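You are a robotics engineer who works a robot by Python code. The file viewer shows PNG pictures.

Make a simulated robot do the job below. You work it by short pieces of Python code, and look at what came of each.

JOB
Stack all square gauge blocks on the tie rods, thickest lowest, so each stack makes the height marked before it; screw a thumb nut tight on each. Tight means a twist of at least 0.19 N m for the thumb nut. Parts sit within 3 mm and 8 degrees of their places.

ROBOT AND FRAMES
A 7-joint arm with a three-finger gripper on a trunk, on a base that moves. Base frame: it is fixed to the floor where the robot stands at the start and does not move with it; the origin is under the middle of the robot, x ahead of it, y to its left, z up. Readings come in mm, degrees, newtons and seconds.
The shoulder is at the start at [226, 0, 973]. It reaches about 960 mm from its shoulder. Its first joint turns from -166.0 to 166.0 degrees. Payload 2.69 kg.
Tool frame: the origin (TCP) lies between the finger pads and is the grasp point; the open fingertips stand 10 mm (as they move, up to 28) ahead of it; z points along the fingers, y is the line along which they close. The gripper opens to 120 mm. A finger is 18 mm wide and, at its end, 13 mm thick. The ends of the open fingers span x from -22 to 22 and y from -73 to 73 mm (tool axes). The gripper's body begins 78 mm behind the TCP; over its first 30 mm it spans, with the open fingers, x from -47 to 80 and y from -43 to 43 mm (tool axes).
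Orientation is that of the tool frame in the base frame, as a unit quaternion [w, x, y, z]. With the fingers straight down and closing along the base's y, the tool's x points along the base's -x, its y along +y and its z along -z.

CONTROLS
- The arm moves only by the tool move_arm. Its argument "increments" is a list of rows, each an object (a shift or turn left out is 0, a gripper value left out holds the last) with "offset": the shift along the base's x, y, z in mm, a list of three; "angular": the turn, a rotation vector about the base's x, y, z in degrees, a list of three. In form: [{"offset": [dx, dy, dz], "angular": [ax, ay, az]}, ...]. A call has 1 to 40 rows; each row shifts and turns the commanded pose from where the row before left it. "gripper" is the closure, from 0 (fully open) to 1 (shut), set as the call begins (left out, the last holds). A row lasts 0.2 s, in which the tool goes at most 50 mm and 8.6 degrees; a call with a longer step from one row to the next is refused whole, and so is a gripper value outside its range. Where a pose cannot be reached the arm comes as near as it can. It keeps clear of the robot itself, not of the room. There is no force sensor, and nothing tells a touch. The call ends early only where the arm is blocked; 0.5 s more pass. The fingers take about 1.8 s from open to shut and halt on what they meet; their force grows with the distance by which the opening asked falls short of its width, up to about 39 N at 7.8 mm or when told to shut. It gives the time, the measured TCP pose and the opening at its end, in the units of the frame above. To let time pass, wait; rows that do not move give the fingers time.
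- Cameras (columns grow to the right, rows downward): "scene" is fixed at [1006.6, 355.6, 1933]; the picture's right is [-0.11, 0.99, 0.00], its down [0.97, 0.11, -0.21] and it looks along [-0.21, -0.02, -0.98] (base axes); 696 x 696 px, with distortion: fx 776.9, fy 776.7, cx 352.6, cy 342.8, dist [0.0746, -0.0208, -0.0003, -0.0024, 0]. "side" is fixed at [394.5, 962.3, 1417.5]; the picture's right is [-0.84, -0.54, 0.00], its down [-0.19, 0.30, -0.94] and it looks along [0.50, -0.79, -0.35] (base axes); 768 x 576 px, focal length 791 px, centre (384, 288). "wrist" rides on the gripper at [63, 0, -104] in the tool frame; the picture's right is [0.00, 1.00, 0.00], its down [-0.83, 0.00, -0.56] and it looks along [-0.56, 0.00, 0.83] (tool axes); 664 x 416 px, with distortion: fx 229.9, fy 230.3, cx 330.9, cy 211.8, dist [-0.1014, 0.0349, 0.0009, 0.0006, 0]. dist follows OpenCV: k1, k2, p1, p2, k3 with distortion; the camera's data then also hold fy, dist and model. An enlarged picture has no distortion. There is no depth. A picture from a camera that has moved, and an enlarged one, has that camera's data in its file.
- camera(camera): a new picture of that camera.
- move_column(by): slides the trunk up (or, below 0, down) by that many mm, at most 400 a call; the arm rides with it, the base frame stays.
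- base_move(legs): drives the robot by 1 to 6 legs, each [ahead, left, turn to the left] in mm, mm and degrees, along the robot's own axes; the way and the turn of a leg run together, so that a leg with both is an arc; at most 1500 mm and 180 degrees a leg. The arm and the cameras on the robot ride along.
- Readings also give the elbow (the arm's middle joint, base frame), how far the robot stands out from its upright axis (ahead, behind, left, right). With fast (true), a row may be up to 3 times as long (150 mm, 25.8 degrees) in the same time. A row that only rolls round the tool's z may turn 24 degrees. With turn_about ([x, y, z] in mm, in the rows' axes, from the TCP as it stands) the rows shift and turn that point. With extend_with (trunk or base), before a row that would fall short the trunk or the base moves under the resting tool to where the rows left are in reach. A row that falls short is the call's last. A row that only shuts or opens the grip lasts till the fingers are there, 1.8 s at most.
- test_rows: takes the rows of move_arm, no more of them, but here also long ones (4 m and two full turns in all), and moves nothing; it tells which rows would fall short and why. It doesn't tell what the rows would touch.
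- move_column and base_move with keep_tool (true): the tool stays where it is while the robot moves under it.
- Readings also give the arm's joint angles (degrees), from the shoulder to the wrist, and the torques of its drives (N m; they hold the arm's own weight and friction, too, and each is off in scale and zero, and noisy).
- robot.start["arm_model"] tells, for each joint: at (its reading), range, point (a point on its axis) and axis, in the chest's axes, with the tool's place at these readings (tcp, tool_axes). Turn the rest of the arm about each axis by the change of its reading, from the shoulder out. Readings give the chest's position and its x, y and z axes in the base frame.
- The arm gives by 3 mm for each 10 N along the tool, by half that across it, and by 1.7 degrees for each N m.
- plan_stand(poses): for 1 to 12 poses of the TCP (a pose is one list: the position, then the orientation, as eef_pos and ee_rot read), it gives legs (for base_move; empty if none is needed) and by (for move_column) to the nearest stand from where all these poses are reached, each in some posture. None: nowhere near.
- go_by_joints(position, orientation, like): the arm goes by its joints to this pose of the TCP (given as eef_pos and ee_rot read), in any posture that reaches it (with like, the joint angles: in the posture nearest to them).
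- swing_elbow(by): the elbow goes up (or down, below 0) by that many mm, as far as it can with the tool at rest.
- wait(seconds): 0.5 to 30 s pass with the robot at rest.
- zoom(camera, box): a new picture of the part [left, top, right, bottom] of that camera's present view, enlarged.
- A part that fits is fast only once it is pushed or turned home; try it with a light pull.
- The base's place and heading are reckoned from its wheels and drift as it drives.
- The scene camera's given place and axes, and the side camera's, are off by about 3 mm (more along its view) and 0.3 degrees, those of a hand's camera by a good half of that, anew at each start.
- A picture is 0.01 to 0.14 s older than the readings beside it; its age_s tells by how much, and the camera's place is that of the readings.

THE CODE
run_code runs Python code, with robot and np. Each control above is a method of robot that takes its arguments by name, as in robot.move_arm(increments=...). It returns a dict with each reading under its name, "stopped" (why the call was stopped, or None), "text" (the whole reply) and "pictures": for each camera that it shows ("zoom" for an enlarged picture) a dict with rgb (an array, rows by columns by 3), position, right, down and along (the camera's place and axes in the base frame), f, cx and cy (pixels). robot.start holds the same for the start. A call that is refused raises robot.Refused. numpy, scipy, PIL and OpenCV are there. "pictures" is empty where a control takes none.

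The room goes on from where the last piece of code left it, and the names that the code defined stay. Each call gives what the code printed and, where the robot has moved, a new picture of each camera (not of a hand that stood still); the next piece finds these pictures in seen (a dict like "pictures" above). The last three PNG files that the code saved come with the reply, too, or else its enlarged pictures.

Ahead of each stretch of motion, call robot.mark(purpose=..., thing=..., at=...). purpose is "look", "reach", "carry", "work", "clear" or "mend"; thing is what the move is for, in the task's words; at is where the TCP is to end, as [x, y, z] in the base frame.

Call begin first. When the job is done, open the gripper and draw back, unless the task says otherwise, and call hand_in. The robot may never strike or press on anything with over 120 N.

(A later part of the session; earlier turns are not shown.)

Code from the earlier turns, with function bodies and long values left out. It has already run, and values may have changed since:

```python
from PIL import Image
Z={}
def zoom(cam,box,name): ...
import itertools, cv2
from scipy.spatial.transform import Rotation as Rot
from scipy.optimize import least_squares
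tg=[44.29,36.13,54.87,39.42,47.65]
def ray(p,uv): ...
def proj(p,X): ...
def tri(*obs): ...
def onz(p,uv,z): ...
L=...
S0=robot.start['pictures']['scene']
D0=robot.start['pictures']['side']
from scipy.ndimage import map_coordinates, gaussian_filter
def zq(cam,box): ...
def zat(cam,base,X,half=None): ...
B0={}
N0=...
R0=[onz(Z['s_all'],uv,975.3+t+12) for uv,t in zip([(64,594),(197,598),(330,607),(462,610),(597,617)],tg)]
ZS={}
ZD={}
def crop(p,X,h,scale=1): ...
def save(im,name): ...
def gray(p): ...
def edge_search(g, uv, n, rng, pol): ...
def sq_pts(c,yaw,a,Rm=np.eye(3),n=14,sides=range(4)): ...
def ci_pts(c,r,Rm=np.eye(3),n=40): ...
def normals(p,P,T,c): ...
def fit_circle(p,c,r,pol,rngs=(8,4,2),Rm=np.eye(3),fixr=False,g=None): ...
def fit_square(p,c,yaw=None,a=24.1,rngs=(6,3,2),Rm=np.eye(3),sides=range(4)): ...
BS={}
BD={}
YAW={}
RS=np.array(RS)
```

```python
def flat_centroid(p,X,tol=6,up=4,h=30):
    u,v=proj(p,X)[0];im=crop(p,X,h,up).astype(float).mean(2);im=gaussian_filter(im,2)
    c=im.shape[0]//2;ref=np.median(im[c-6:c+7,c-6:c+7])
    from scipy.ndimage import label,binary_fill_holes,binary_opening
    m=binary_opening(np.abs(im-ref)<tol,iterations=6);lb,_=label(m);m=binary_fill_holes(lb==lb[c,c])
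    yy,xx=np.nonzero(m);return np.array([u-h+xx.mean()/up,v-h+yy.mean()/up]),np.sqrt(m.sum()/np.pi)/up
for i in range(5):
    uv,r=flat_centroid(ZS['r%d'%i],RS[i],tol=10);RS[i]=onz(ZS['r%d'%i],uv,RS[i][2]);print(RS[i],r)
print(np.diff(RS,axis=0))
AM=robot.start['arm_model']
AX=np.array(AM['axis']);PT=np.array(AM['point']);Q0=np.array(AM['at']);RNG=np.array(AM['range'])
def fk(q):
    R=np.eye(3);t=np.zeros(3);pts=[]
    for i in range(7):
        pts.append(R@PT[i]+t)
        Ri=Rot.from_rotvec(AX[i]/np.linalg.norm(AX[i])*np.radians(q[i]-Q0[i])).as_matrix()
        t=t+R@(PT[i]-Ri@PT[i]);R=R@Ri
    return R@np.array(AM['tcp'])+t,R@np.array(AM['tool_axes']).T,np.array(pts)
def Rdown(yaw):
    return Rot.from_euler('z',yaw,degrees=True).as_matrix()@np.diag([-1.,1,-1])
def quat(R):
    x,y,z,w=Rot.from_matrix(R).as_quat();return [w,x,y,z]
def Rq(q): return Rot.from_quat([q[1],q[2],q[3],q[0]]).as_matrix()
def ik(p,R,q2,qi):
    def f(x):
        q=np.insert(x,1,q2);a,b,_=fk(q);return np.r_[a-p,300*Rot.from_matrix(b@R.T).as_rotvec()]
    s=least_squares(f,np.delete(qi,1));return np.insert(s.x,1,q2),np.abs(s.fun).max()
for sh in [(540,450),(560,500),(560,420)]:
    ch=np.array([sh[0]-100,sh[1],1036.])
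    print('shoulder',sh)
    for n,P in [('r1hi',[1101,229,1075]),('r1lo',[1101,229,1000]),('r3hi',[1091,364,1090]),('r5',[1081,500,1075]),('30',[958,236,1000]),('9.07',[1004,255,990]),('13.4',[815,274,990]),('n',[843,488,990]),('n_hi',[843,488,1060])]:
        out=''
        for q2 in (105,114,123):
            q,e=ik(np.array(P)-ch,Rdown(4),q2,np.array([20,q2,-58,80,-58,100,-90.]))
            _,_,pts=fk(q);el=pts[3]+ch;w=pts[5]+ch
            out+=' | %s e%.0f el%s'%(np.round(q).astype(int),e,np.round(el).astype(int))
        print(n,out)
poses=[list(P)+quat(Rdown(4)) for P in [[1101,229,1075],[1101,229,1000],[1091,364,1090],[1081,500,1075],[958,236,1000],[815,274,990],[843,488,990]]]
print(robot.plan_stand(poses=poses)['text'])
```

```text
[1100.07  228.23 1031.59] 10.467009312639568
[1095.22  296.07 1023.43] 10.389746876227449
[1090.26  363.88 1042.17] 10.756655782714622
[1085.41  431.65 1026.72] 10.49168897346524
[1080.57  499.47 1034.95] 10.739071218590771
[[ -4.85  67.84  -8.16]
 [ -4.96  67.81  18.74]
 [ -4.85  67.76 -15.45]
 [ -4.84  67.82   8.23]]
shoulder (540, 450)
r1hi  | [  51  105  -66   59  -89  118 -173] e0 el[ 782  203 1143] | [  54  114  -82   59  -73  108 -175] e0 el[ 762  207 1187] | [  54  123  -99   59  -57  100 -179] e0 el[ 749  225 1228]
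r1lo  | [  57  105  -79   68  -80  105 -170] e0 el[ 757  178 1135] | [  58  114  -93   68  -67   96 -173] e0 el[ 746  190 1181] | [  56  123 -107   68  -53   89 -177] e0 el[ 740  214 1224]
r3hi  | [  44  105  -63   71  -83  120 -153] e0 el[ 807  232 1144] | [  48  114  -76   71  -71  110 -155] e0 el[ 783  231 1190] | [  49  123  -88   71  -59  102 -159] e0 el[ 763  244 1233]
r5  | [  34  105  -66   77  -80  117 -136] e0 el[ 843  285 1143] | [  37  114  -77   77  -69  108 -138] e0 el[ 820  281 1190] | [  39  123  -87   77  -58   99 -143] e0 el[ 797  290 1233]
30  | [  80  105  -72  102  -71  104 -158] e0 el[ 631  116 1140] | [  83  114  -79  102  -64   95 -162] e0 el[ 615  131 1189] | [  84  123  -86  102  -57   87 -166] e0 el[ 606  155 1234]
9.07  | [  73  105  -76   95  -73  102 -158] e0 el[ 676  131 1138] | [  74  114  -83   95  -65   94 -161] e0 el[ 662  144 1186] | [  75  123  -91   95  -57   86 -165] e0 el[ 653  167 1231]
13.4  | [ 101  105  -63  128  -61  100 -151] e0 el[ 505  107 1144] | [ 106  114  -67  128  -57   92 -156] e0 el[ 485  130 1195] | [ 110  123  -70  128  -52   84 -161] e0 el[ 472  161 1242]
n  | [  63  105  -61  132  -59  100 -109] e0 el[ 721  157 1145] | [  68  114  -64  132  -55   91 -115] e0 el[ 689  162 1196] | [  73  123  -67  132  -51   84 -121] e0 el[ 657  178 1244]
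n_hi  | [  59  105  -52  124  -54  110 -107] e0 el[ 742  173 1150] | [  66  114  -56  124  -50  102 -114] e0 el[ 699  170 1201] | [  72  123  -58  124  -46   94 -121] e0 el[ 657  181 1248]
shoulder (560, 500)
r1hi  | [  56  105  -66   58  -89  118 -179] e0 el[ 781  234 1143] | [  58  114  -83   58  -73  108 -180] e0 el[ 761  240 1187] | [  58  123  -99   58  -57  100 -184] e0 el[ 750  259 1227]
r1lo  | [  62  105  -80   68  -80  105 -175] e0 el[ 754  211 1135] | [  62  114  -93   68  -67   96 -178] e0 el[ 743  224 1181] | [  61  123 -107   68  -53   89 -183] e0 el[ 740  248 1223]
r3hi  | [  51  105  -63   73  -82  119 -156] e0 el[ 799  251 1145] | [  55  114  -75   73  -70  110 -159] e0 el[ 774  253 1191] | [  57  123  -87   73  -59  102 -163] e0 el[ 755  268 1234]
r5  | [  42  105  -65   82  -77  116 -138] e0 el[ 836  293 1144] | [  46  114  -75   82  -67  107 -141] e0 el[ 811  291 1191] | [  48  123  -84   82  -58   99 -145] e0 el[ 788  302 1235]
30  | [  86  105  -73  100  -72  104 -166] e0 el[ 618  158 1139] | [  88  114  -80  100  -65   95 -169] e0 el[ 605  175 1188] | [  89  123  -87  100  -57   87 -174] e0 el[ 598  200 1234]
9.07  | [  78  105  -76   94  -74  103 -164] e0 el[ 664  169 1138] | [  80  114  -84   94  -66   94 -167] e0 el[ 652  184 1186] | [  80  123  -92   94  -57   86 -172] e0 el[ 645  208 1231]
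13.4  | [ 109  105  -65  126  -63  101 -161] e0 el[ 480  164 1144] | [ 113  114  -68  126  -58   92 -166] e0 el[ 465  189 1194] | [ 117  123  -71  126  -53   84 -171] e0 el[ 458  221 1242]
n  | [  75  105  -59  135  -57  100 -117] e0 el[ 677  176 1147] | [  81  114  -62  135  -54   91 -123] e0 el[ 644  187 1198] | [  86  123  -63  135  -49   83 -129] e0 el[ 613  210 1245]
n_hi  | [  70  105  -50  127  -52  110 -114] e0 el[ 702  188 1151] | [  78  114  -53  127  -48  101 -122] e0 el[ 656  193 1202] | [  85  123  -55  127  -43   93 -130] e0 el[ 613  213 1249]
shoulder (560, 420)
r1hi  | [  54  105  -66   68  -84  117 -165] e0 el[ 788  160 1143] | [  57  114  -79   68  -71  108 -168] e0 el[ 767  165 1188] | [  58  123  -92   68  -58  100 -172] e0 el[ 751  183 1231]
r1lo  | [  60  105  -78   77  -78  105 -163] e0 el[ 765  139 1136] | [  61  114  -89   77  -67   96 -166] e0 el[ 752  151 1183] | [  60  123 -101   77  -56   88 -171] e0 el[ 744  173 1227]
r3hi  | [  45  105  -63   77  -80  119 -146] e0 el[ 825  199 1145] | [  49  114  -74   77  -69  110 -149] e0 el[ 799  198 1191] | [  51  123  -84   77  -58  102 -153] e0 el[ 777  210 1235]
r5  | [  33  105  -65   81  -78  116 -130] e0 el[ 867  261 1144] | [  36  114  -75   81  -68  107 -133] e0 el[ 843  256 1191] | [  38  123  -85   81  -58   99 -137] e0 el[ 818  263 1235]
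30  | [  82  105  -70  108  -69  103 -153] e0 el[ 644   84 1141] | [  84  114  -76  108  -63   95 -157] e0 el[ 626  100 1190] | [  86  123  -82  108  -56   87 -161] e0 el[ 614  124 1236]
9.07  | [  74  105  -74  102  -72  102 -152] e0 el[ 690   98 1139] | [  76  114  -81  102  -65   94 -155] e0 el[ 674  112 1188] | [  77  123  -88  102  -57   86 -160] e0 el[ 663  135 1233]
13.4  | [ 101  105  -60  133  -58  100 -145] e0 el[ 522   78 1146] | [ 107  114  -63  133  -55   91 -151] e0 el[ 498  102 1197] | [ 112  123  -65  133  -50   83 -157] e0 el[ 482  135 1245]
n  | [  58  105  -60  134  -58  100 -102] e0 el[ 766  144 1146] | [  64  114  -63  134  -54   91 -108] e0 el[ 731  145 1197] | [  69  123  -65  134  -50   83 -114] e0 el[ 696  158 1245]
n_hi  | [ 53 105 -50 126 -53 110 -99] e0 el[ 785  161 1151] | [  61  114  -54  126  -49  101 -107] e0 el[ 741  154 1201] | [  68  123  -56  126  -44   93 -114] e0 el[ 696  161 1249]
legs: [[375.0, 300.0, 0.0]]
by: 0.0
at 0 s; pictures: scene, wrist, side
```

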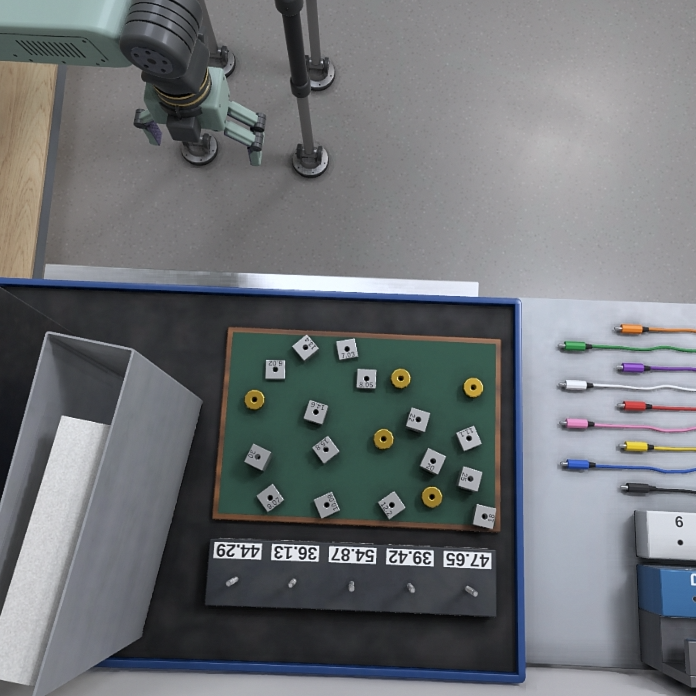

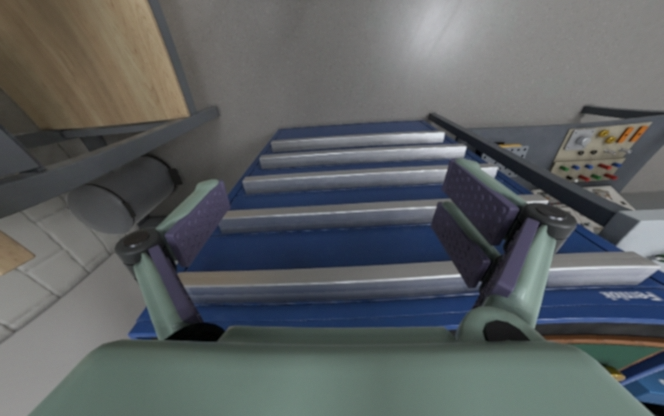

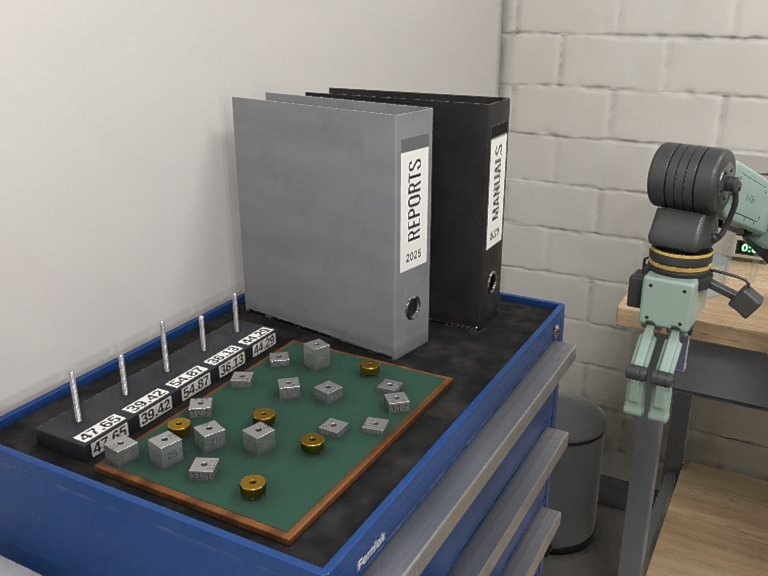

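```python
def show(r):
    print('t',r['t'],'pos',np.array(r['eef_pos']),'rot',r['ee_rot'],'w',r['grip_width'],'stop',r['stopped']);print('  q',r['joint angles'],'tq',r['joint torques'],'el',r['elbow'],'chest',r['chest position'])
robot.mark(purpose='reach',thing='gauge block 25',at=[887,646,1060])
r=robot.move_column(by=60);show(r)
r=robot.base_move(legs=[[325,530,0]]);show(r);print(r['text'])
LAST=r
```

```text
t 1.3 pos [ 563.1  117.4 1058.9] rot [-0.001, 0.0, 1.0, 0.0] w 120.2 stop None
  q [44.0, 108.3, -58.0, 115.8, -58.0, 108.4, -97.6] tq [0.99, 13.49, 7.69, -3.93, 0.03, -0.07, -0.08] el [491.0, -215.4, 1163.8] chest [126.8, -0.1, 1033.2]
t 6.0 pos [ 878.6  659.2 1059.5] rot [0.001, -0.006, 1.0, 0.0] w 120.2 stop None
  q [44.0, 108.4, -58.0, 115.8, -58.0, 108.4, -97.6] tq [0.78, 12.66, 7.61, -4.45, 0.0, -0.16, -0.13] el [808.1, 329.2, 1163.8] chest [444.1, 537.6, 1032.5]
t: 6.0
eef_pos: [878.6, 659.2, 1059.5]
ee_rot: [0.001, -0.006, 1.0, 0.0]
grip_width: 120.2
joint angles: [44.0, 108.4, -58.0, 115.8, -58.0, 108.4, -97.6]
joint torques: [0.78, 12.66, 7.61, -4.45, 0.0, -0.16, -0.13]
elbow: [808.1, 329.2, 1163.8]
trunk travel left (down, up): [-610.0, 3.0]
robot x, y, heading: [318.8, 535.2, 0.9]
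stands out: [609.0, 306.0, 306.0, 306.0]
chest position: [444.1, 537.6, 1032.5]
chest axes: [[0.9999, 0.0116, -0.0001], [-0.0116, 0.9999, 0.0002], [0.0001, -0.0002, 1.0]]
at 6 s; pictures: scene, wrist, side
```

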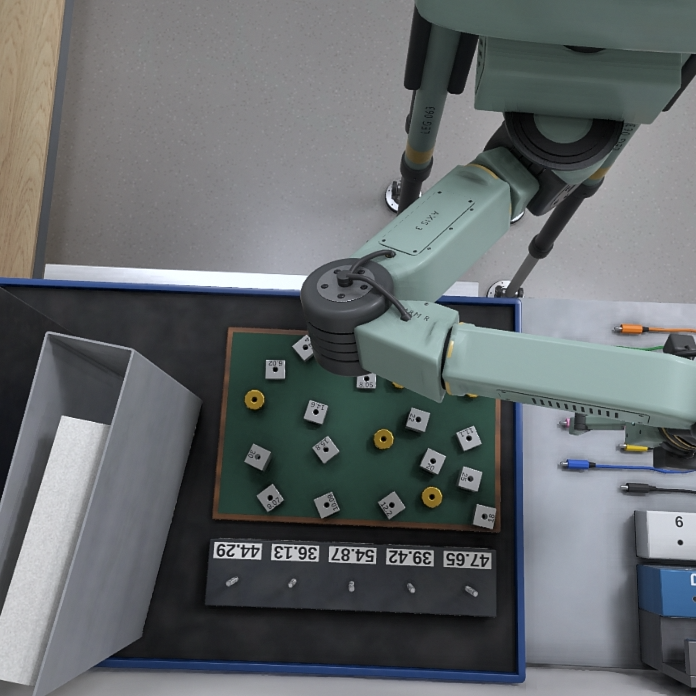

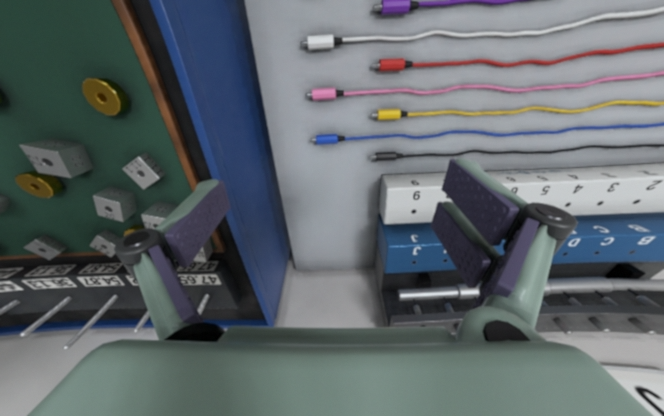

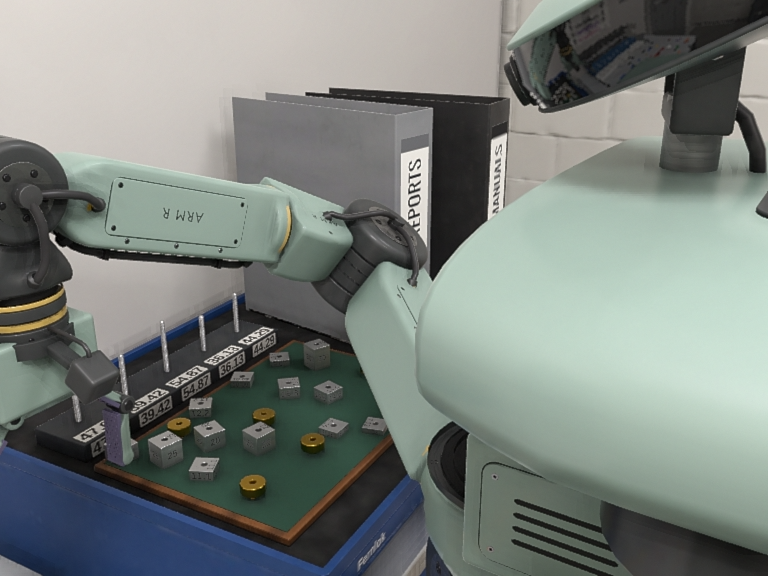

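```python
import time
from PIL import ImageDraw
NS=[]
for i in range(5):
    c,r_,e=fit_circle(ZS['n%d'%i],N0[i],12.2,1,rngs=(8,4,3),g=gaussian_filter(ZS['n%d'%i]['rgb'][...,0].astype(float),.8));NS.append(c);print(c,r_,e)
W1=seen['wrist']
t0=time.time()
p=zq('wrist',[0,60,240,360]);print(time.time()-t0,p['rgb'].shape)
im=Image.fromarray(p['rgb']);d=ImageDraw.Draw(im)
for X in list(BS.values())+NS+list(RS):
    u,v=proj(p,X)[0];d.ellipse([u-2,v-2,u+2,v+2],fill='red')
im.save('w.png');Wz=p
```

```text
[888.26 219.92 977.2 ] 11.944985812309456 0.5388195567089091
[841.76 397.32 977.2 ] 11.991563186867372 0.4594185484054498
[843.15 488.   977.2 ] 12.002436335276965 0.5348289989239485
[919.04 383.87 977.2 ] 11.967431898731224 0.5689273258335926
[981.45 448.69 977.2 ] 12.004073073031408 0.511411549205096
1.0258567333221436 (415, 664, 3)
at 6 s; pictures: w.png
```

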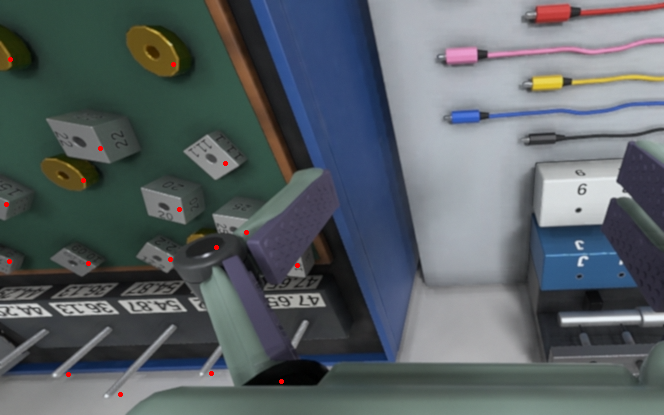

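```python
obs=[(NS[2],(152,52)),(BS[22],(83,136)),(BS[11.1],(209,154)),(NS[3],(64,172)),(BS[20],(165,201)),(BS[12.2],(156,253)),(BS[10.09],(75,258)),(RS[2],(107,395)),(RS[1],(56,375))]
C0=np.array([950,380,975.])
def f(x):
    R=Rot.from_euler('z',x[3],degrees=True).as_matrix()
    return np.concatenate([proj(Wz,R@(X-C0)+C0+x[:3])[0]-uv for X,uv in obs]+[[x[3]*2]])
s=least_squares(f,np.zeros(4));print(s.x,s.fun)
OFF0=s.x.copy()
# finger clearance for each grasp heading
def rect(c,yaw,x0,x1,y0,y1):
    t=np.radians(yaw);ex=np.array([np.cos(t),np.sin(t)]);ey=np.array([np.sin(t),-np.cos(t)])
    return np.array([c[:2]+ex*a+ey*b for a,b in [(x0,y0),(x1,y0),(x1,y1),(x0,y1)]])
def dense(P,n=12): return np.vstack([np.linspace(P[i],P[(i+1)%len(P)],n) for i in range(len(P))])
def pdist(A,B):
    a=dense(A);b=dense(B);d=np.linalg.norm(a[:,None]-b[None],axis=2).min()
    if any(cv2.pointPolygonTest(A.astype(np.float32),tuple(map(float,q)),False)>0 for q in b): return -d-1
    return d
def shape(k):
    if isinstance(k,str):
        c=NS[int(k[1])];t=np.linspace(0,2*np.pi,12,endpoint=False);return c[:2]+12.6*np.c_[np.cos(t),np.sin(t)]
    return rect(BS[k],YAW[k],-12,12,-12,12)
plate=np.array([[1132,197.4],[1106.8,534.7],[1033,529.9],[1057.9,191.7]])
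def clear(c,phi,left,w=36):
    F=[rect(c,phi,-22,22,w/2,w/2+14),rect(c,phi,-9,9,-w/2-14,-w/2)]
    ds=[(min(pdist(f_,shape(k)) for f_ in F),k) for k in left]+[(min(pdist(f_,plate) for f_ in F),'plate')]
    return min(ds,key=lambda a:a[0])
ORDER=[25,14.6,8.05,20,13.4,6.02,30,15.8,9.07,18,11.1,7.03,22,12.2,10.09]
left=list(BS)+['n%d'%i for i in range(5)]
for k in ORDER:
    left.remove(k)
    print(k,[(round(YAW[k]+90*j),)+tuple((round(a,1) if isinstance(a,float) else a) for a in clear(BS[k],YAW[k]+90*j,left)) for j in (-1,0,1,2)])
```

```text
[-7.15 -5.38  1.79  0.21] [ 0.51 -2.41 -2.45  2.25  1.22  0.34  1.45 -0.   -0.8   1.49  1.43  1.38 -0.34  1.27 -0.27 -2.06 -0.63 -2.22  0.41]
25 [(-101, np.float64(-2.0), 11.1), (-11, np.float64(0.4), 'n4'), (79, np.float64(-1.4), 18), (169, np.float64(2.8), 18)]
14.6 [(-101, np.float64(6.5), 15.8), (-11, np.float64(14.2), 15.8), (79, np.float64(-1.6), 15.8), (169, np.float64(1.2), 15.8)]
8.05 [(-87, np.float64(-1.7), 7.0), (3, np.float64(-1.4), 'n1'), (93, np.float64(3.0), 7.0), (183, np.float64(-1.7), 'n1')]
20 [(-110, np.float64(-1.2), 'n4'), (-20, np.float64(4.1), 22), (70, np.float64(-1.3), 'n4'), (160, np.float64(4.4), 'n4')]
13.4 [(-134, np.float64(-1.6), 6.0), (-44, np.float64(14.5), 6.0), (46, np.float64(-1.3), 6.0), (136, np.float64(4.4), 7.0)]
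6.02 [(-84, np.float64(4.3), 'n0'), (6, np.float64(5.2), 'n0'), (96, np.float64(-1.4), 'n0'), (186, np.float64(18.1), 'n0')]
30 [(-109, np.float64(11.9), 9.1), (-19, np.float64(11.7), 9.1), (71, np.float64(0.4), 9.1), (161, np.float64(-1.5), 9.1)]
15.8 [(-46, np.float64(19.5), 10.1), (44, np.float64(20.0), 10.1), (134, np.float64(12.6), 10.1), (224, np.float64(21.1), 'n3')]
9.07 [(-47, np.float64(22.5), 'plate'), (43, np.float64(13.5), 'plate'), (133, np.float64(13.4), 'plate'), (223, np.float64(14.4), 10.1)]
18 [(-97, np.float64(7.8), 'plate'), (-7, np.float64(19.9), 'plate'), (83, np.float64(2.0), 'plate'), (173, np.float64(11.9), 'plate')]
11.1 [(-61, np.float64(12.1), 'n2'), (29, np.float64(15.6), 22), (119, np.float64(19.0), 'n2'), (209, np.float64(20.4), 'n2')]
7.03 [(-73, np.float64(40.4), 'n1'), (17, np.float64(37.0), 'n1'), (107, np.float64(28.7), 'n1'), (197, np.float64(26.4), 'n1')]
22 [(-101, np.float64(5.1), 'n1'), (-11, np.float64(0.5), 'n3'), (79, np.float64(-1.2), 'n3'), (169, np.float64(13.5), 'n3')]
12.2 [(-49, np.float64(17.9), 'plate'), (41, np.float64(4.5), 'n4'), (131, np.float64(7.3), 'plate'), (221, np.float64(1.1), 'n4')]
10.09 [(-60, np.float64(15.0), 'plate'), (30, np.float64(11.4), 'plate'), (120, np.float64(8.5), 'plate'), (210, np.float64(24.4), 'plate')]
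at 6 s; pictures: none, as the robot has not moved
```

```python
STK=[[22,12.2,10.09],[18,11.1,7.03],[30,15.8,9.07],[20,13.4,6.02],[25,14.6,8.05]]
ALL=list(BS)+['n%d'%i for i in range(5)]
CL={}
for k in BS:
    for j in (-1,0,1,2):
        phi=YAW[k]+90*j
        if not -65<phi<175: continue
        F=[rect(BS[k],phi,-22,22,17,31),rect(BS[k],phi,-9,9,-31,-17)]
        CL[k,round(phi,1)]={o:min(pdist(f_,shape(o)) for f_ in F) for o in ALL if o!=k and np.linalg.norm(shape(o).mean(0)-BS[k][:2])<90}
        CL[k,round(phi,1)]['plate']=min(pdist(f_,plate) for f_ in F)
from functools import lru_cache
@lru_cache(None)
def best(state,lastphi,lastrod):
    if sum(state)==15: return 0,()
    gone={STK[i][j] for i in range(5) for j in range(state[i])}
    res=[]
    for i in range(5):
        if state[i]==3: continue
        k=STK[i][state[i]]
        for (kk,phi),d in CL.items():
            if kk!=k: continue
            c=min(v for o,v in d.items() if o not in gone)
            for pl in (4,94):
                cost=max(0,9-c)**2*6+abs(phi-pl)*.5+abs(phi-lastphi)*.5+(8 if pl==4 else 0)+0.1*np.linalg.norm(BS[k][:2]-(RS[lastrod][:2] if lastrod>=0 else [880,660]))
                s2=list(state);s2[i]+=1
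                b,seq=best(tuple(s2),pl,i)
                res.append((cost+b,((k,i,phi,pl,round(float(c),1)),)+seq))
    return min(res,key=lambda a:a[0])
c,seq=best((0,)*5,180,-1)
for s_ in seq: print(s_)
left=['n%d'%i for i in range(5)]
```

```text
(18, 1, np.float64(173.2), 94, 11.9)
(25, 4, np.float64(169.4), 94, 4.5)
(11.1, 1, np.float64(118.6), 94, 15.6)
(22, 0, np.float64(169.1), 94, 7.0)
(12.2, 0, np.float64(130.6), 94, 8.2)
(10.09, 0, np.float64(30.5), 4, 11.4)
(30, 2, np.float64(-19.4), 4, 11.7)
(20, 3, np.float64(-19.6), 4, 17.4)
(13.4, 3, np.float64(-43.5), 4, 13.7)
(7.03, 1, np.float64(16.9), 4, 20.0)
(6.02, 3, np.float64(5.9), 4, 5.2)
(15.8, 2, np.float64(43.5), 94, 18.7)
(9.07, 2, np.float64(132.9), 94, 13.7)
(14.6, 4, np.float64(78.7), 94, 32.4)
(8.05, 4, np.float64(93.1), 94, 15.5)
at 6 s; pictures: none, as the robot has not moved
```

```python
def Rtool(phi): return Rdown(phi-180)
def phi_of(R): 
    a=np.degrees(np.arctan2(R[1,0],R[0,0]));return a
CMD=np.array([878.6,659.2,1059.5,180.7])   # x,y,z,phi of the commanded pose
def plan(wps,v=40.,w=8.0,blend=15.,ramp=2,start=None):
    """rows through waypoints [x,y,z,phi,(speed mm/row)], corners rounded, eased at both ends"""
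    P=[np.array(CMD if start is None else start,float)]+[np.array(a[:4],float) for a in wps]
    V=[a[4] if len(a)>4 else v for a in wps]
    T=[max(np.linalg.norm(P[i+1][:3]-P[i][:3])/V[i],abs(P[i+1][3]-P[i][3])/w,1e-3) for i in range(len(V))]
    tt=np.r_[0,np.cumsum(T)];P=np.array(P)
    dt=0.02;k=int(blend/dt) if blend<5 else int(1.2/dt)
    t=np.arange(-k*dt,tt[-1]+k*dt+dt,dt)
    X=np.stack([np.interp(t,tt,P[:,j]) for j in range(4)],1)
    ker=np.ones(k)/k
    X=np.stack([np.convolve(X[:,j],ker,'valid') for j in range(4)],1)
    X=X[k//2:len(X)-k//2+1];X[0]=P[0];X[-1]=P[-1]
    n=int(np.ceil(len(X)*dt))
    Y=np.stack([np.interp(np.linspace(0,len(X)-1,n+1),np.arange(len(X)),X[:,j]) for j in range(4)],1)
    return Y
def rows_of(Y): return [{'offset':[float(a) for a in d[:3]],'angular':[0.,0.,float(d[3])]} for d in np.diff(Y,axis=0)]
LOG=[]
def run(rows,Yend=None,quiet=False,**kw):
    global CMD,LAST
    r=robot.move_arm(increments=rows,**kw)
    for a in rows:
        CMD=CMD+np.r_[a.get('offset',[0,0,0]),a.get('angular',[0,0,0])[2]]
    LAST=r;R=Rq(r['ee_rot']);dphi=(phi_of(R)-CMD[3]+180)%360-180
    LOG.append((CMD.copy(),np.array(r['eef_pos']),R,r['grip_width'],r['joint angles'],r['joint torques'],r['chest position']))
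    if not quiet or r['stopped']:
        print('t %.1f cmd'%r['t'],CMD,'meas-cmd',np.array(r['eef_pos'])-CMD[:3],'dphi %.2f'%dphi,'tilt',np.degrees(R[:2,2]),'w',r['grip_width'],'STOP' if r['stopped'] else '',r['stopped'] or '')
        print('   q',r['joint angles'],'tq',r['joint torques'],'el',r['elbow'],'ch',r['chest position'])
    return r
def g_of(w): return float(np.clip(1-w/120.,0,1))
def w2r(X):
    R=Rot.from_euler('z',OFF0[3],degrees=True).as_matrix();return R@(np.array(X)-C0)+C0+OFF0[:3]
b=w2r(BS[18]);print(b)
Y=plan([[b[0],b[1],1035,173.4]],v=35);print(Y)
rows=rows_of(Y);rows[0]['gripper']=g_of(36)
print(robot.test_rows(increments=rows)['text'])
robot.mark(purpose='reach',thing='gauge block 18',at=[float(b[0]),float(b[1]),996.])
r=run(rows);print(r['text']);print(r['pictures'].keys())
```

```text
[989.2  507.55 983.39]
[[ 878.6   659.2  1059.5   180.7 ]
 [ 897.01  633.96 1055.42  179.49]
 [ 915.62  608.45 1051.3   178.26]
 [ 934.23  582.93 1047.18  177.03]
 [ 952.84  557.41 1043.06  175.8 ]
 [ 971.45  531.9  1038.93  174.57]
 [ 989.2   507.55 1035.    173.4 ]]
Traceback (most recent call last):
  File "code13", line 40, in <module>
    print(robot.test_rows(increments=rows)['text'])
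          ~~~~~~~~~~~~~~~^^^^^^^^^^^^^^^^^
Refused: a row must be an object with the names that the interface gives
at 6 s; pictures: none, as the robot has not moved
```

```python
def plan(wps,v=40.,w=8.0,blend=1.5,start=None):
    P=[np.array(CMD if start is None else start,float)]+[np.array(a[:4],float) for a in wps]
    V=[a[4] if len(a)>4 else v for a in wps]
    T=[max(np.linalg.norm(P[i+1][:3]-P[i][:3])/V[i],abs(P[i+1][3]-P[i][3])/w,1e-3) for i in range(len(V))]
    tt=np.r_[0,np.cumsum(T)];P=np.array(P)
    dt=0.02;k=max(1,int(blend/dt))
    t=np.arange(-k*dt,tt[-1]+k*dt+dt,dt)
    X=np.stack([np.convolve(np.interp(t,tt,P[:,j]),np.ones(k)/k,'valid') for j in range(4)],1)
    X[0]=P[0];X[-1]=P[-1]
    n=int(np.ceil((len(X)-1)*dt-1e-6))
    return np.stack([np.interp(np.linspace(0,len(X)-1,n+1),np.arange(len(X)),X[:,j]) for j in range(4)],1)
Y=plan([[b[0],b[1],1035,173.4]],v=35);print(Y)
rows=rows_of(Y)
print(robot.test_rows(increments=rows)['text'])
robot.mark(purpose='reach',thing='gauge block 18',at=[float(b[0]),float(b[1]),996.])
r=run(rows,gripper=g_of(36));print(r['text']);print(r['pictures'].keys())
```

```text
[[ 878.6   659.2  1059.5   180.7 ]
 [ 885.17  650.2  1058.05  180.27]
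 [ 903.61  624.91 1053.96  179.05]
 [ 923.88  597.11 1049.47  177.71]
 [ 944.16  569.31 1044.98  176.37]
 [ 964.44  541.51 1040.49  175.03]
 [ 982.79  516.34 1036.42  173.82]
 [ 989.2   507.55 1035.    173.4 ]]
every row is in reach
t 8.0 cmd [ 989.2   507.55 1035.    173.4 ] meas-cmd [1.7  0.95 0.2 ] dphi 0.06 tilt [-0.11  0.01] w 35.5  
   q [60.3, 109.8, -69.4, 102.2, -65.4, 104.6, -124.0] tq [0.97, 15.18, 9.19, -2.83, -0.03, -0.03, -0.14] el [742.3, 266.3, 1166.1] ch [445.9, 538.7, 1032.9]
t: 8.0
eef_pos: [990.9, 508.5, 1035.2]
ee_rot: [-0.001, 0.057, 0.998, 0.0]
grip_width: 35.5
joint angles: [60.3, 109.8, -69.4, 102.2, -65.4, 104.6, -124.0]
joint torques: [0.97, 15.18, 9.19, -2.83, -0.03, -0.03, -0.14]
elbow: [742.3, 266.3, 1166.1]
joints allow a turn about the tool's z of: [300.0, -50.0]
trunk travel left (down, up): [-610.0, 3.0]
robot x, y, heading: [318.9, 535.4, 0.9]
stands out: [723.0, 306.0, 306.0, 345.0]
chest position: [445.9, 538.7, 1032.9]
chest axes: [[0.9999, 0.0116, 0.0], [-0.0116, 0.9999, 0.0], [0.0, 0.0, 1.0]]
dict_keys([])
at 8 s; pictures: scene, wrist, side
```

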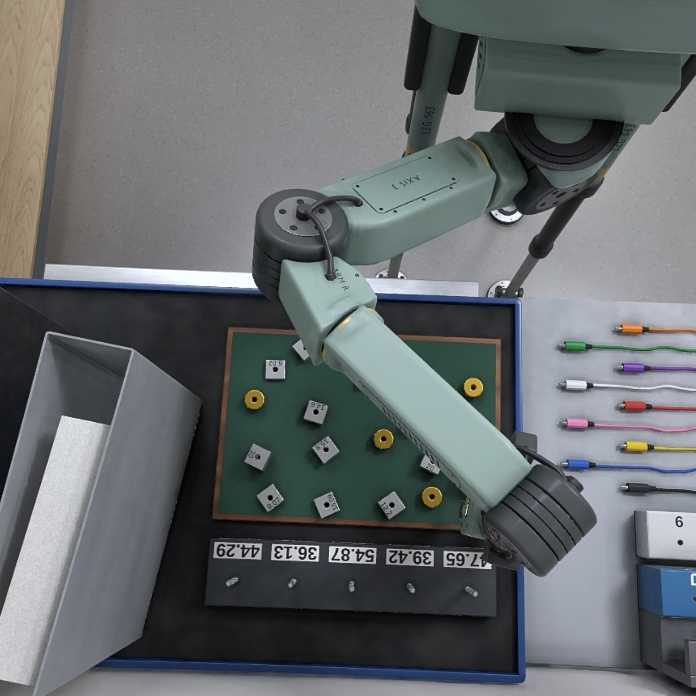

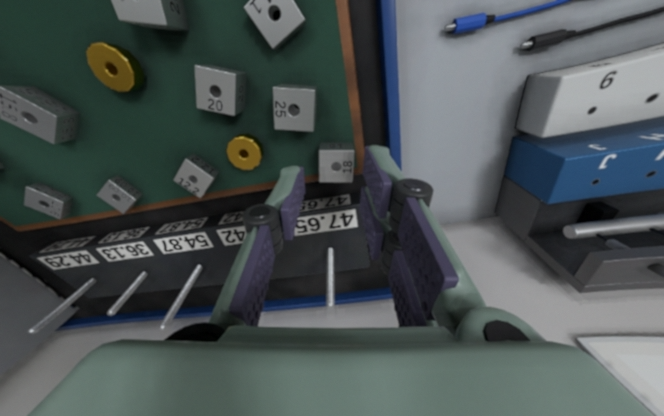

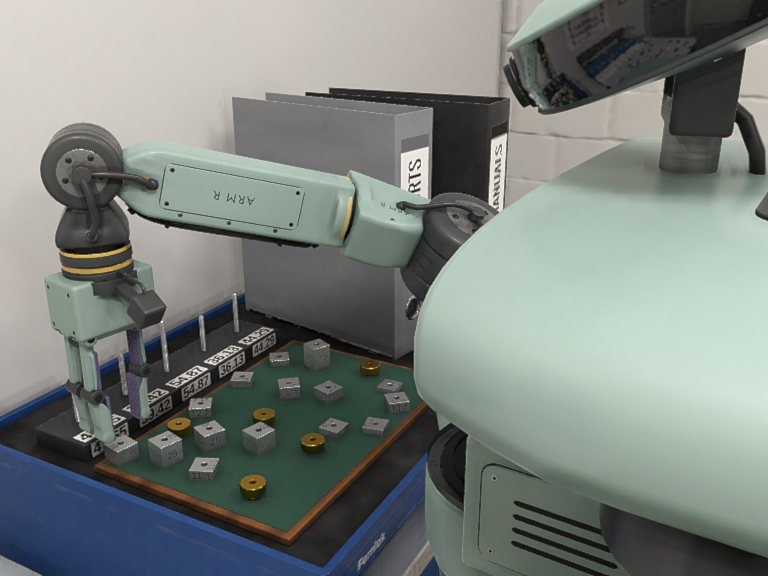

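```python
W2=seen['wrist']
def camR(p): return np.stack([p['right'],p['down'],p['along']],1)
def withpose(p,pos,Rc):
    q=dict(p);q['position']=np.array(pos);q['right'],q['down'],q['along']=Rc[:,0],Rc[:,1],Rc[:,2];return q
def r2w_cam(p):
    R=Rot.from_euler('z',OFF0[3],degrees=True).as_matrix()
    return withpose(p,R.T@(p['position']-C0-OFF0[:3])+C0,R.T@camR(p))
Rt=Rq(LAST['ee_rot']);print(Rt.T@(W2['position']-LAST['eef_pos']));print(np.round(Rt.T@camR(W2),4).tolist())
def overlay(p,pts,col='red',im=None):
    im=im or Image.fromarray(p['rgb']);d=ImageDraw.Draw(im)
    for X in pts:
        u,v=proj(p,X)[0];d.ellipse([u-1.5,v-1.5,u+1.5,v+1.5],fill=col)
    return im
pa=zq('wrist',[256,110,416,210]);overlay(r2w_cam(pa),list(BS.values())+NS+list(RS)).save('a.png')
pb=zq('wrist',[120,220,360,370]);overlay(r2w_cam(pb),list(BS.values())+NS+list(RS)).save('b.png')
pc=zq('side',[50,370,178,466]);save(pc['rgb'],'c')
```

```text
[  63.46   -2.23 -102.77]
[[0.0044, -0.8311, -0.5562], [0.9999, 0.0047, 0.001], [0.0018, -0.5561, 0.8311]]
at 8 s; pictures: a.png, b.png, c.png
```

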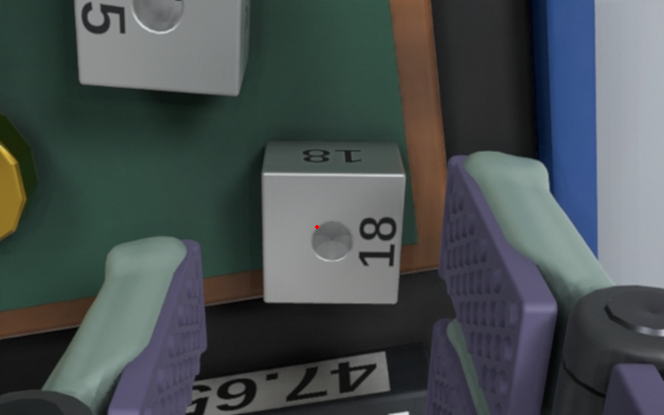

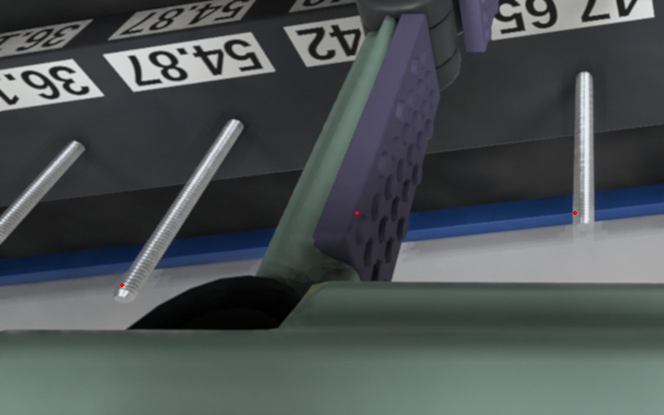

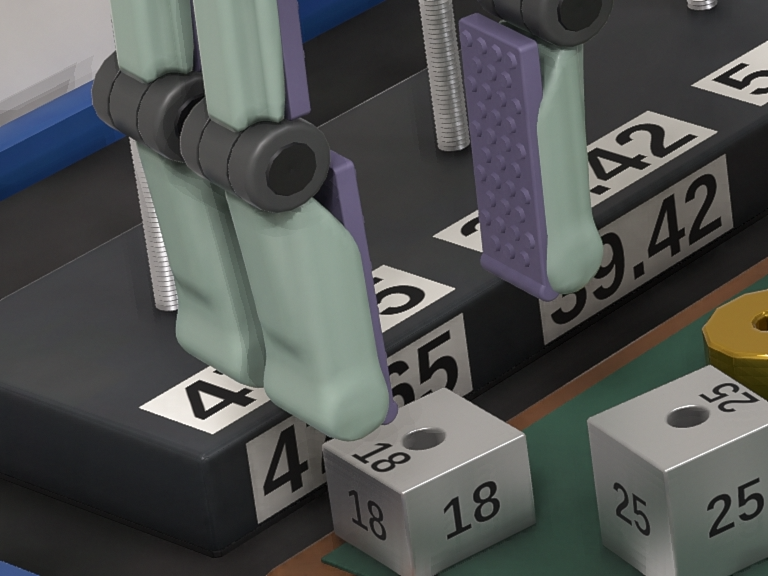

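```python
def bearing(p,X):
    c=camR(p).T@(np.array(X)-p['position']);return c[:2]/c[2]
def redch(p): return gaussian_filter(p['rgb'][...,0].astype(float),.8)
PRESENT=set(BS)|{'n%d'%i for i in range(5)}
WP={k:BS[k].copy() for k in BS};WP.update({'n%d'%i:NS[i].copy() for i in range(5)});WP.update({'r%d'%i:RS[i].copy() for i in range(5)})
def wzoom(base,X,size=45):
    uv=proj(base,X)[0];dist=np.linalg.norm(X-base['position'])
    hh=max(35,base['f']*size/2/dist);hw=hh*664/416
    return zq('wrist',[max(0,uv[0]-hw),max(0,uv[1]-hh),min(664,uv[0]+hw),min(416,uv[1]+hh)])
def meas_block(p,k,X,yaw,rngs=(14,8,4,2)):
    c,yw,a,e=fit_square(p,X,yaw,a=23.8,rngs=rngs)
    c2,r2,e2=fit_circle(p,c,3.45,-1,rngs=(3,2))
    return c,yw,a,e,c2,r2
g2=r2w_cam(W2);g2['position']=g2['position']+[-2,-2,0]
ZW={};tiles=[];O2={}
for k in [18,25,20,11.1,12.2,10.09,9.07,15.8,'n3','n4']:
    p=withpose(wzoom(g2,WP[k]),g2['position'],camR(g2));ZW[k]=p
    if isinstance(k,str):
        c,r_,e=fit_circle(p,WP[k],12.0,1,rngs=(14,8,4),g=redch(p));print(k,c-WP[k],r_,e);pts=ci_pts(c,r_)[0]
    else:
        c,yw,a,e,c2,r2=meas_block(p,k,WP[k],YAW[k]);print(k,c-WP[k],'%.1f %.2f %.2f'%(yw-YAW[k],a,e),c2-c,'%.2f'%r2);pts=np.vstack([sq_pts(c,yw,a)[0],ci_pts(c2,r2,n=12)[0]])
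    O2[k]=bearing(p,c)
    q=dict(p);q['rgb']=np.array(overlay(p,pts));tiles.append(crop(q,c,140))
save(np.vstack([np.hstack(tiles[:5]),np.hstack(tiles[5:])]),'a')
```

```text
18 [0.91 0.32 0.  ] -0.3 24.56 0.25 [-0.02  0.01  0.  ] 3.63
25 [-0.16 -0.05  0.  ] -0.2 24.38 0.22 [ 0.01 -0.15  0.  ] 3.59
20 [-0.8  -1.24  0.  ] -0.1 24.34 0.23 [-0.07 -0.14  0.  ] 3.61
11.1 [-0.78 -0.13  0.  ] -0.4 23.43 0.27 [-0.49  0.13  0.  ] 3.45
12.2 [-0.9  -2.17  0.  ] -0.2 22.90 0.11 [ 1.11 -0.11  0.  ] 3.50
10.09 [-1.05 -0.67  0.  ] 0.2 22.91 0.76 [-0.43 -0.1   0.  ] 3.46
9.07 [ 2.09 -1.75  0.  ] -0.6 21.22 0.61 [-0.25 -0.66  0.  ] 3.53
15.8 [ 1.87 -1.56  0.  ] -0.0 24.40 0.36 [0.03 0.46 0.  ] 3.29
n3 [ 1.02 -0.81  0.  ] 11.919515702048121 1.116266747795943
n4 [ 0.25 -1.22  0.  ] 12.330764063742622 0.9085935228367359
at 8 s; pictures: a.png
```

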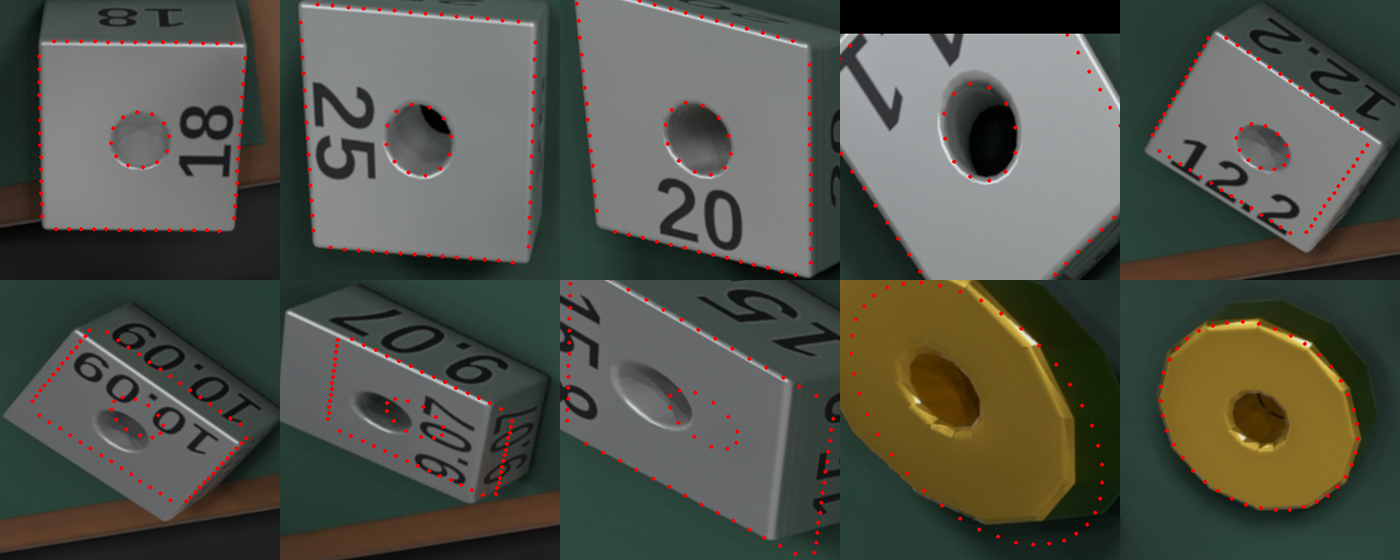

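```python
def pnp(obs,pos,Rc,sp=5.,sr=0.5,sb=0.0006):
    ks=list(obs)
    def f(x):
        R=Rot.from_rotvec(np.radians(x[3:])).as_matrix()@Rc
        c=(np.array([WP[k] for k in ks])-pos-x[:3])@R
        B=np.array([obs[k] for k in ks]);wt=1/np.sqrt(1+(B**2).sum(1))[:,None]
        return np.r_[((c[:,:2]/c[:,2:]-B)*wt).ravel()/sb,x[:3]/sp,x[3:]/sr]
    s=least_squares(f,np.zeros(6),loss='soft_l1')
    return pos+s.x[:3],Rot.from_rotvec(np.radians(s.x[3:])).as_matrix()@Rc,dict(zip(ks,np.round(np.linalg.norm(s.fun[:-6].reshape(-1,2),axis=1),1).tolist()))
def meas(p,k,rngs):
    if isinstance(k,str):
        c,r_,e=fit_circle(p,WP[k],12.0,1,rngs=rngs,g=redch(p));return c,e,abs(r_-12.05)<.35,ci_pts(c,r_)[0]
    c,yw,a,e,c2,r2=meas_block(p,k,WP[k],YAW[k],rngs=rngs)
    return c,e,(abs(a-23.9)<.4 and np.linalg.norm(c2-c)<.35 and e<.5),np.vstack([sq_pts(c,yw,a)[0],ci_pts(c2,r2,n=12)[0]])
pos,Rc,res=pnp({k:O2[k] for k in [18,25,20,'n4']},g2['position'],camR(g2),sr=.2);print(pos-g2['position'],res)
for it in range(3):
    tiles=[];O2={}
    for k in ZW:
        p=withpose(ZW[k],pos,Rc);c,e,ok,pts=meas(p,k,(8,4,2) if it<2 else (4,2))
        if ok:O2[k]=bearing(p,c)
        q=dict(p);q['rgb']=np.array(overlay(p,pts));tiles.append(crop(q,c,140))
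    pos,Rc,res=pnp(O2,pos,Rc);print(pos-g2['position'],np.degrees(Rot.from_matrix(Rc@camR(g2).T).as_rotvec()),res)
save(np.vstack([np.hstack(tiles[:5]),np.hstack(tiles[5:])]),'a')
P2=(pos,Rc)
overlay(withpose(pb,pos,Rc),list(RS)+[np.r_[a[:2],975.3] for a in RS]).save('b.png')
```

```text
[ 0.58 -0.76 -3.91] {18: 0.2, 25: 0.5, 20: 0.2, 'n4': 0.2}
[ 0.28 -0.72 -4.04] [ 0.01 -0.16  0.22] {18: 0.3, 25: 0.1, 20: 0.1, 11.1: 0.6, 12.2: 1.3, 10.09: 1.2, 9.07: 0.5, 15.8: 2.1, 'n3': 3.1, 'n4': 0.2}
[ 0.33 -0.67 -4.02] [ 0.   -0.14  0.21] {18: 0.1, 25: 0.9, 20: 0.2, 11.1: 0.8, 12.2: 1.3, 10.09: 1.2, 9.07: 0.4, 15.8: 1.8, 'n3': 3.0, 'n4': 0.2}
[ 0.35 -0.67 -4.01] [ 0.   -0.13  0.21] {18: 0.1, 25: 0.9, 20: 0.1, 11.1: 0.9, 12.2: 1.3, 10.09: 1.2, 9.07: 0.3, 15.8: 1.7, 'n3': 1.7, 'n4': 0.2}
at 8 s; pictures: a.png, b.png
```

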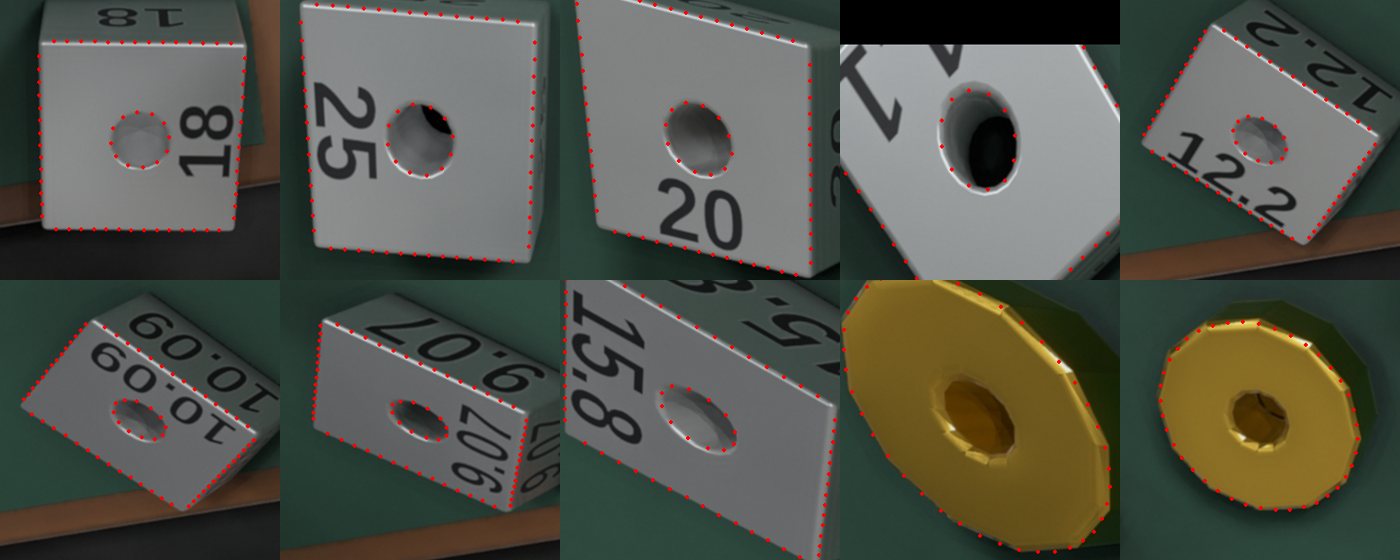

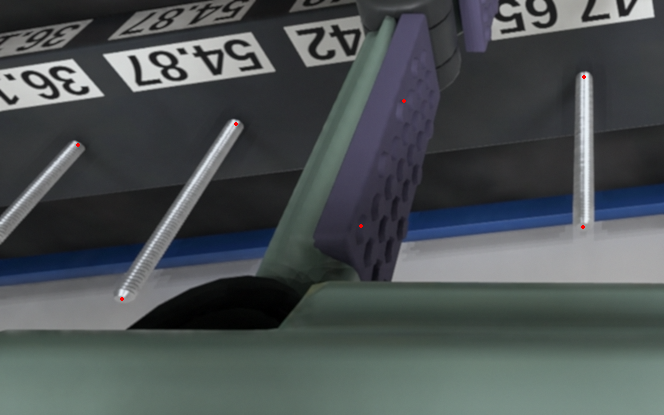

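```python
OD={k:bearing(ZD[k],BD[k]) for k in BD}
posD,RD,res=pnp(OD,D0['position'],camR(D0),sp=5,sr=.45,sb=0.00015);print(posD-D0['position'],np.degrees(Rot.from_matrix(RD@camR(D0).T).as_rotvec()),res)
def sidep(p): return withpose(p,posD,RD)
tiles=[]
for i in range(5):
    p=sidep(ZD['r%d'%i]);q=dict(p);q['rgb']=np.array(overlay(p,[RS[i],np.r_[RS[i][:2],975.3]]));tiles.append(np.vstack([crop(q,RS[i],35,4),crop(q,np.r_[RS[i][:2],975.3],35,4)]))
save(np.hstack(tiles),'a')
pf=zq('wrist',[270,140,380,209]);save(cv2.resize(pf['rgb'],None,fx=2,fy=2,interpolation=cv2.INTER_CUBIC),'b')
save(cv2.resize(pc['rgb'][200:460,300:640],None,fx=3,fy=3,interpolation=cv2.INTER_CUBIC),'c')
```

```text
[ 4.05 -7.89 -7.1 ] [-0.08 -0.11 -0.01] {30: 1.0, 14.6: 0.2, 15.8: 0.1, 6.02: 0.1, 13.4: 0.4, 7.03: 0.5, 8.05: 0.3, 22: 0.1, 20: 0.6, 25: 0.4, 11.1: 0.5, 12.2: 0.9, 10.09: 1.0, 9.07: 0.2, 18: 0.1}
at 8 s; pictures: a.png, b.png, c.png
```

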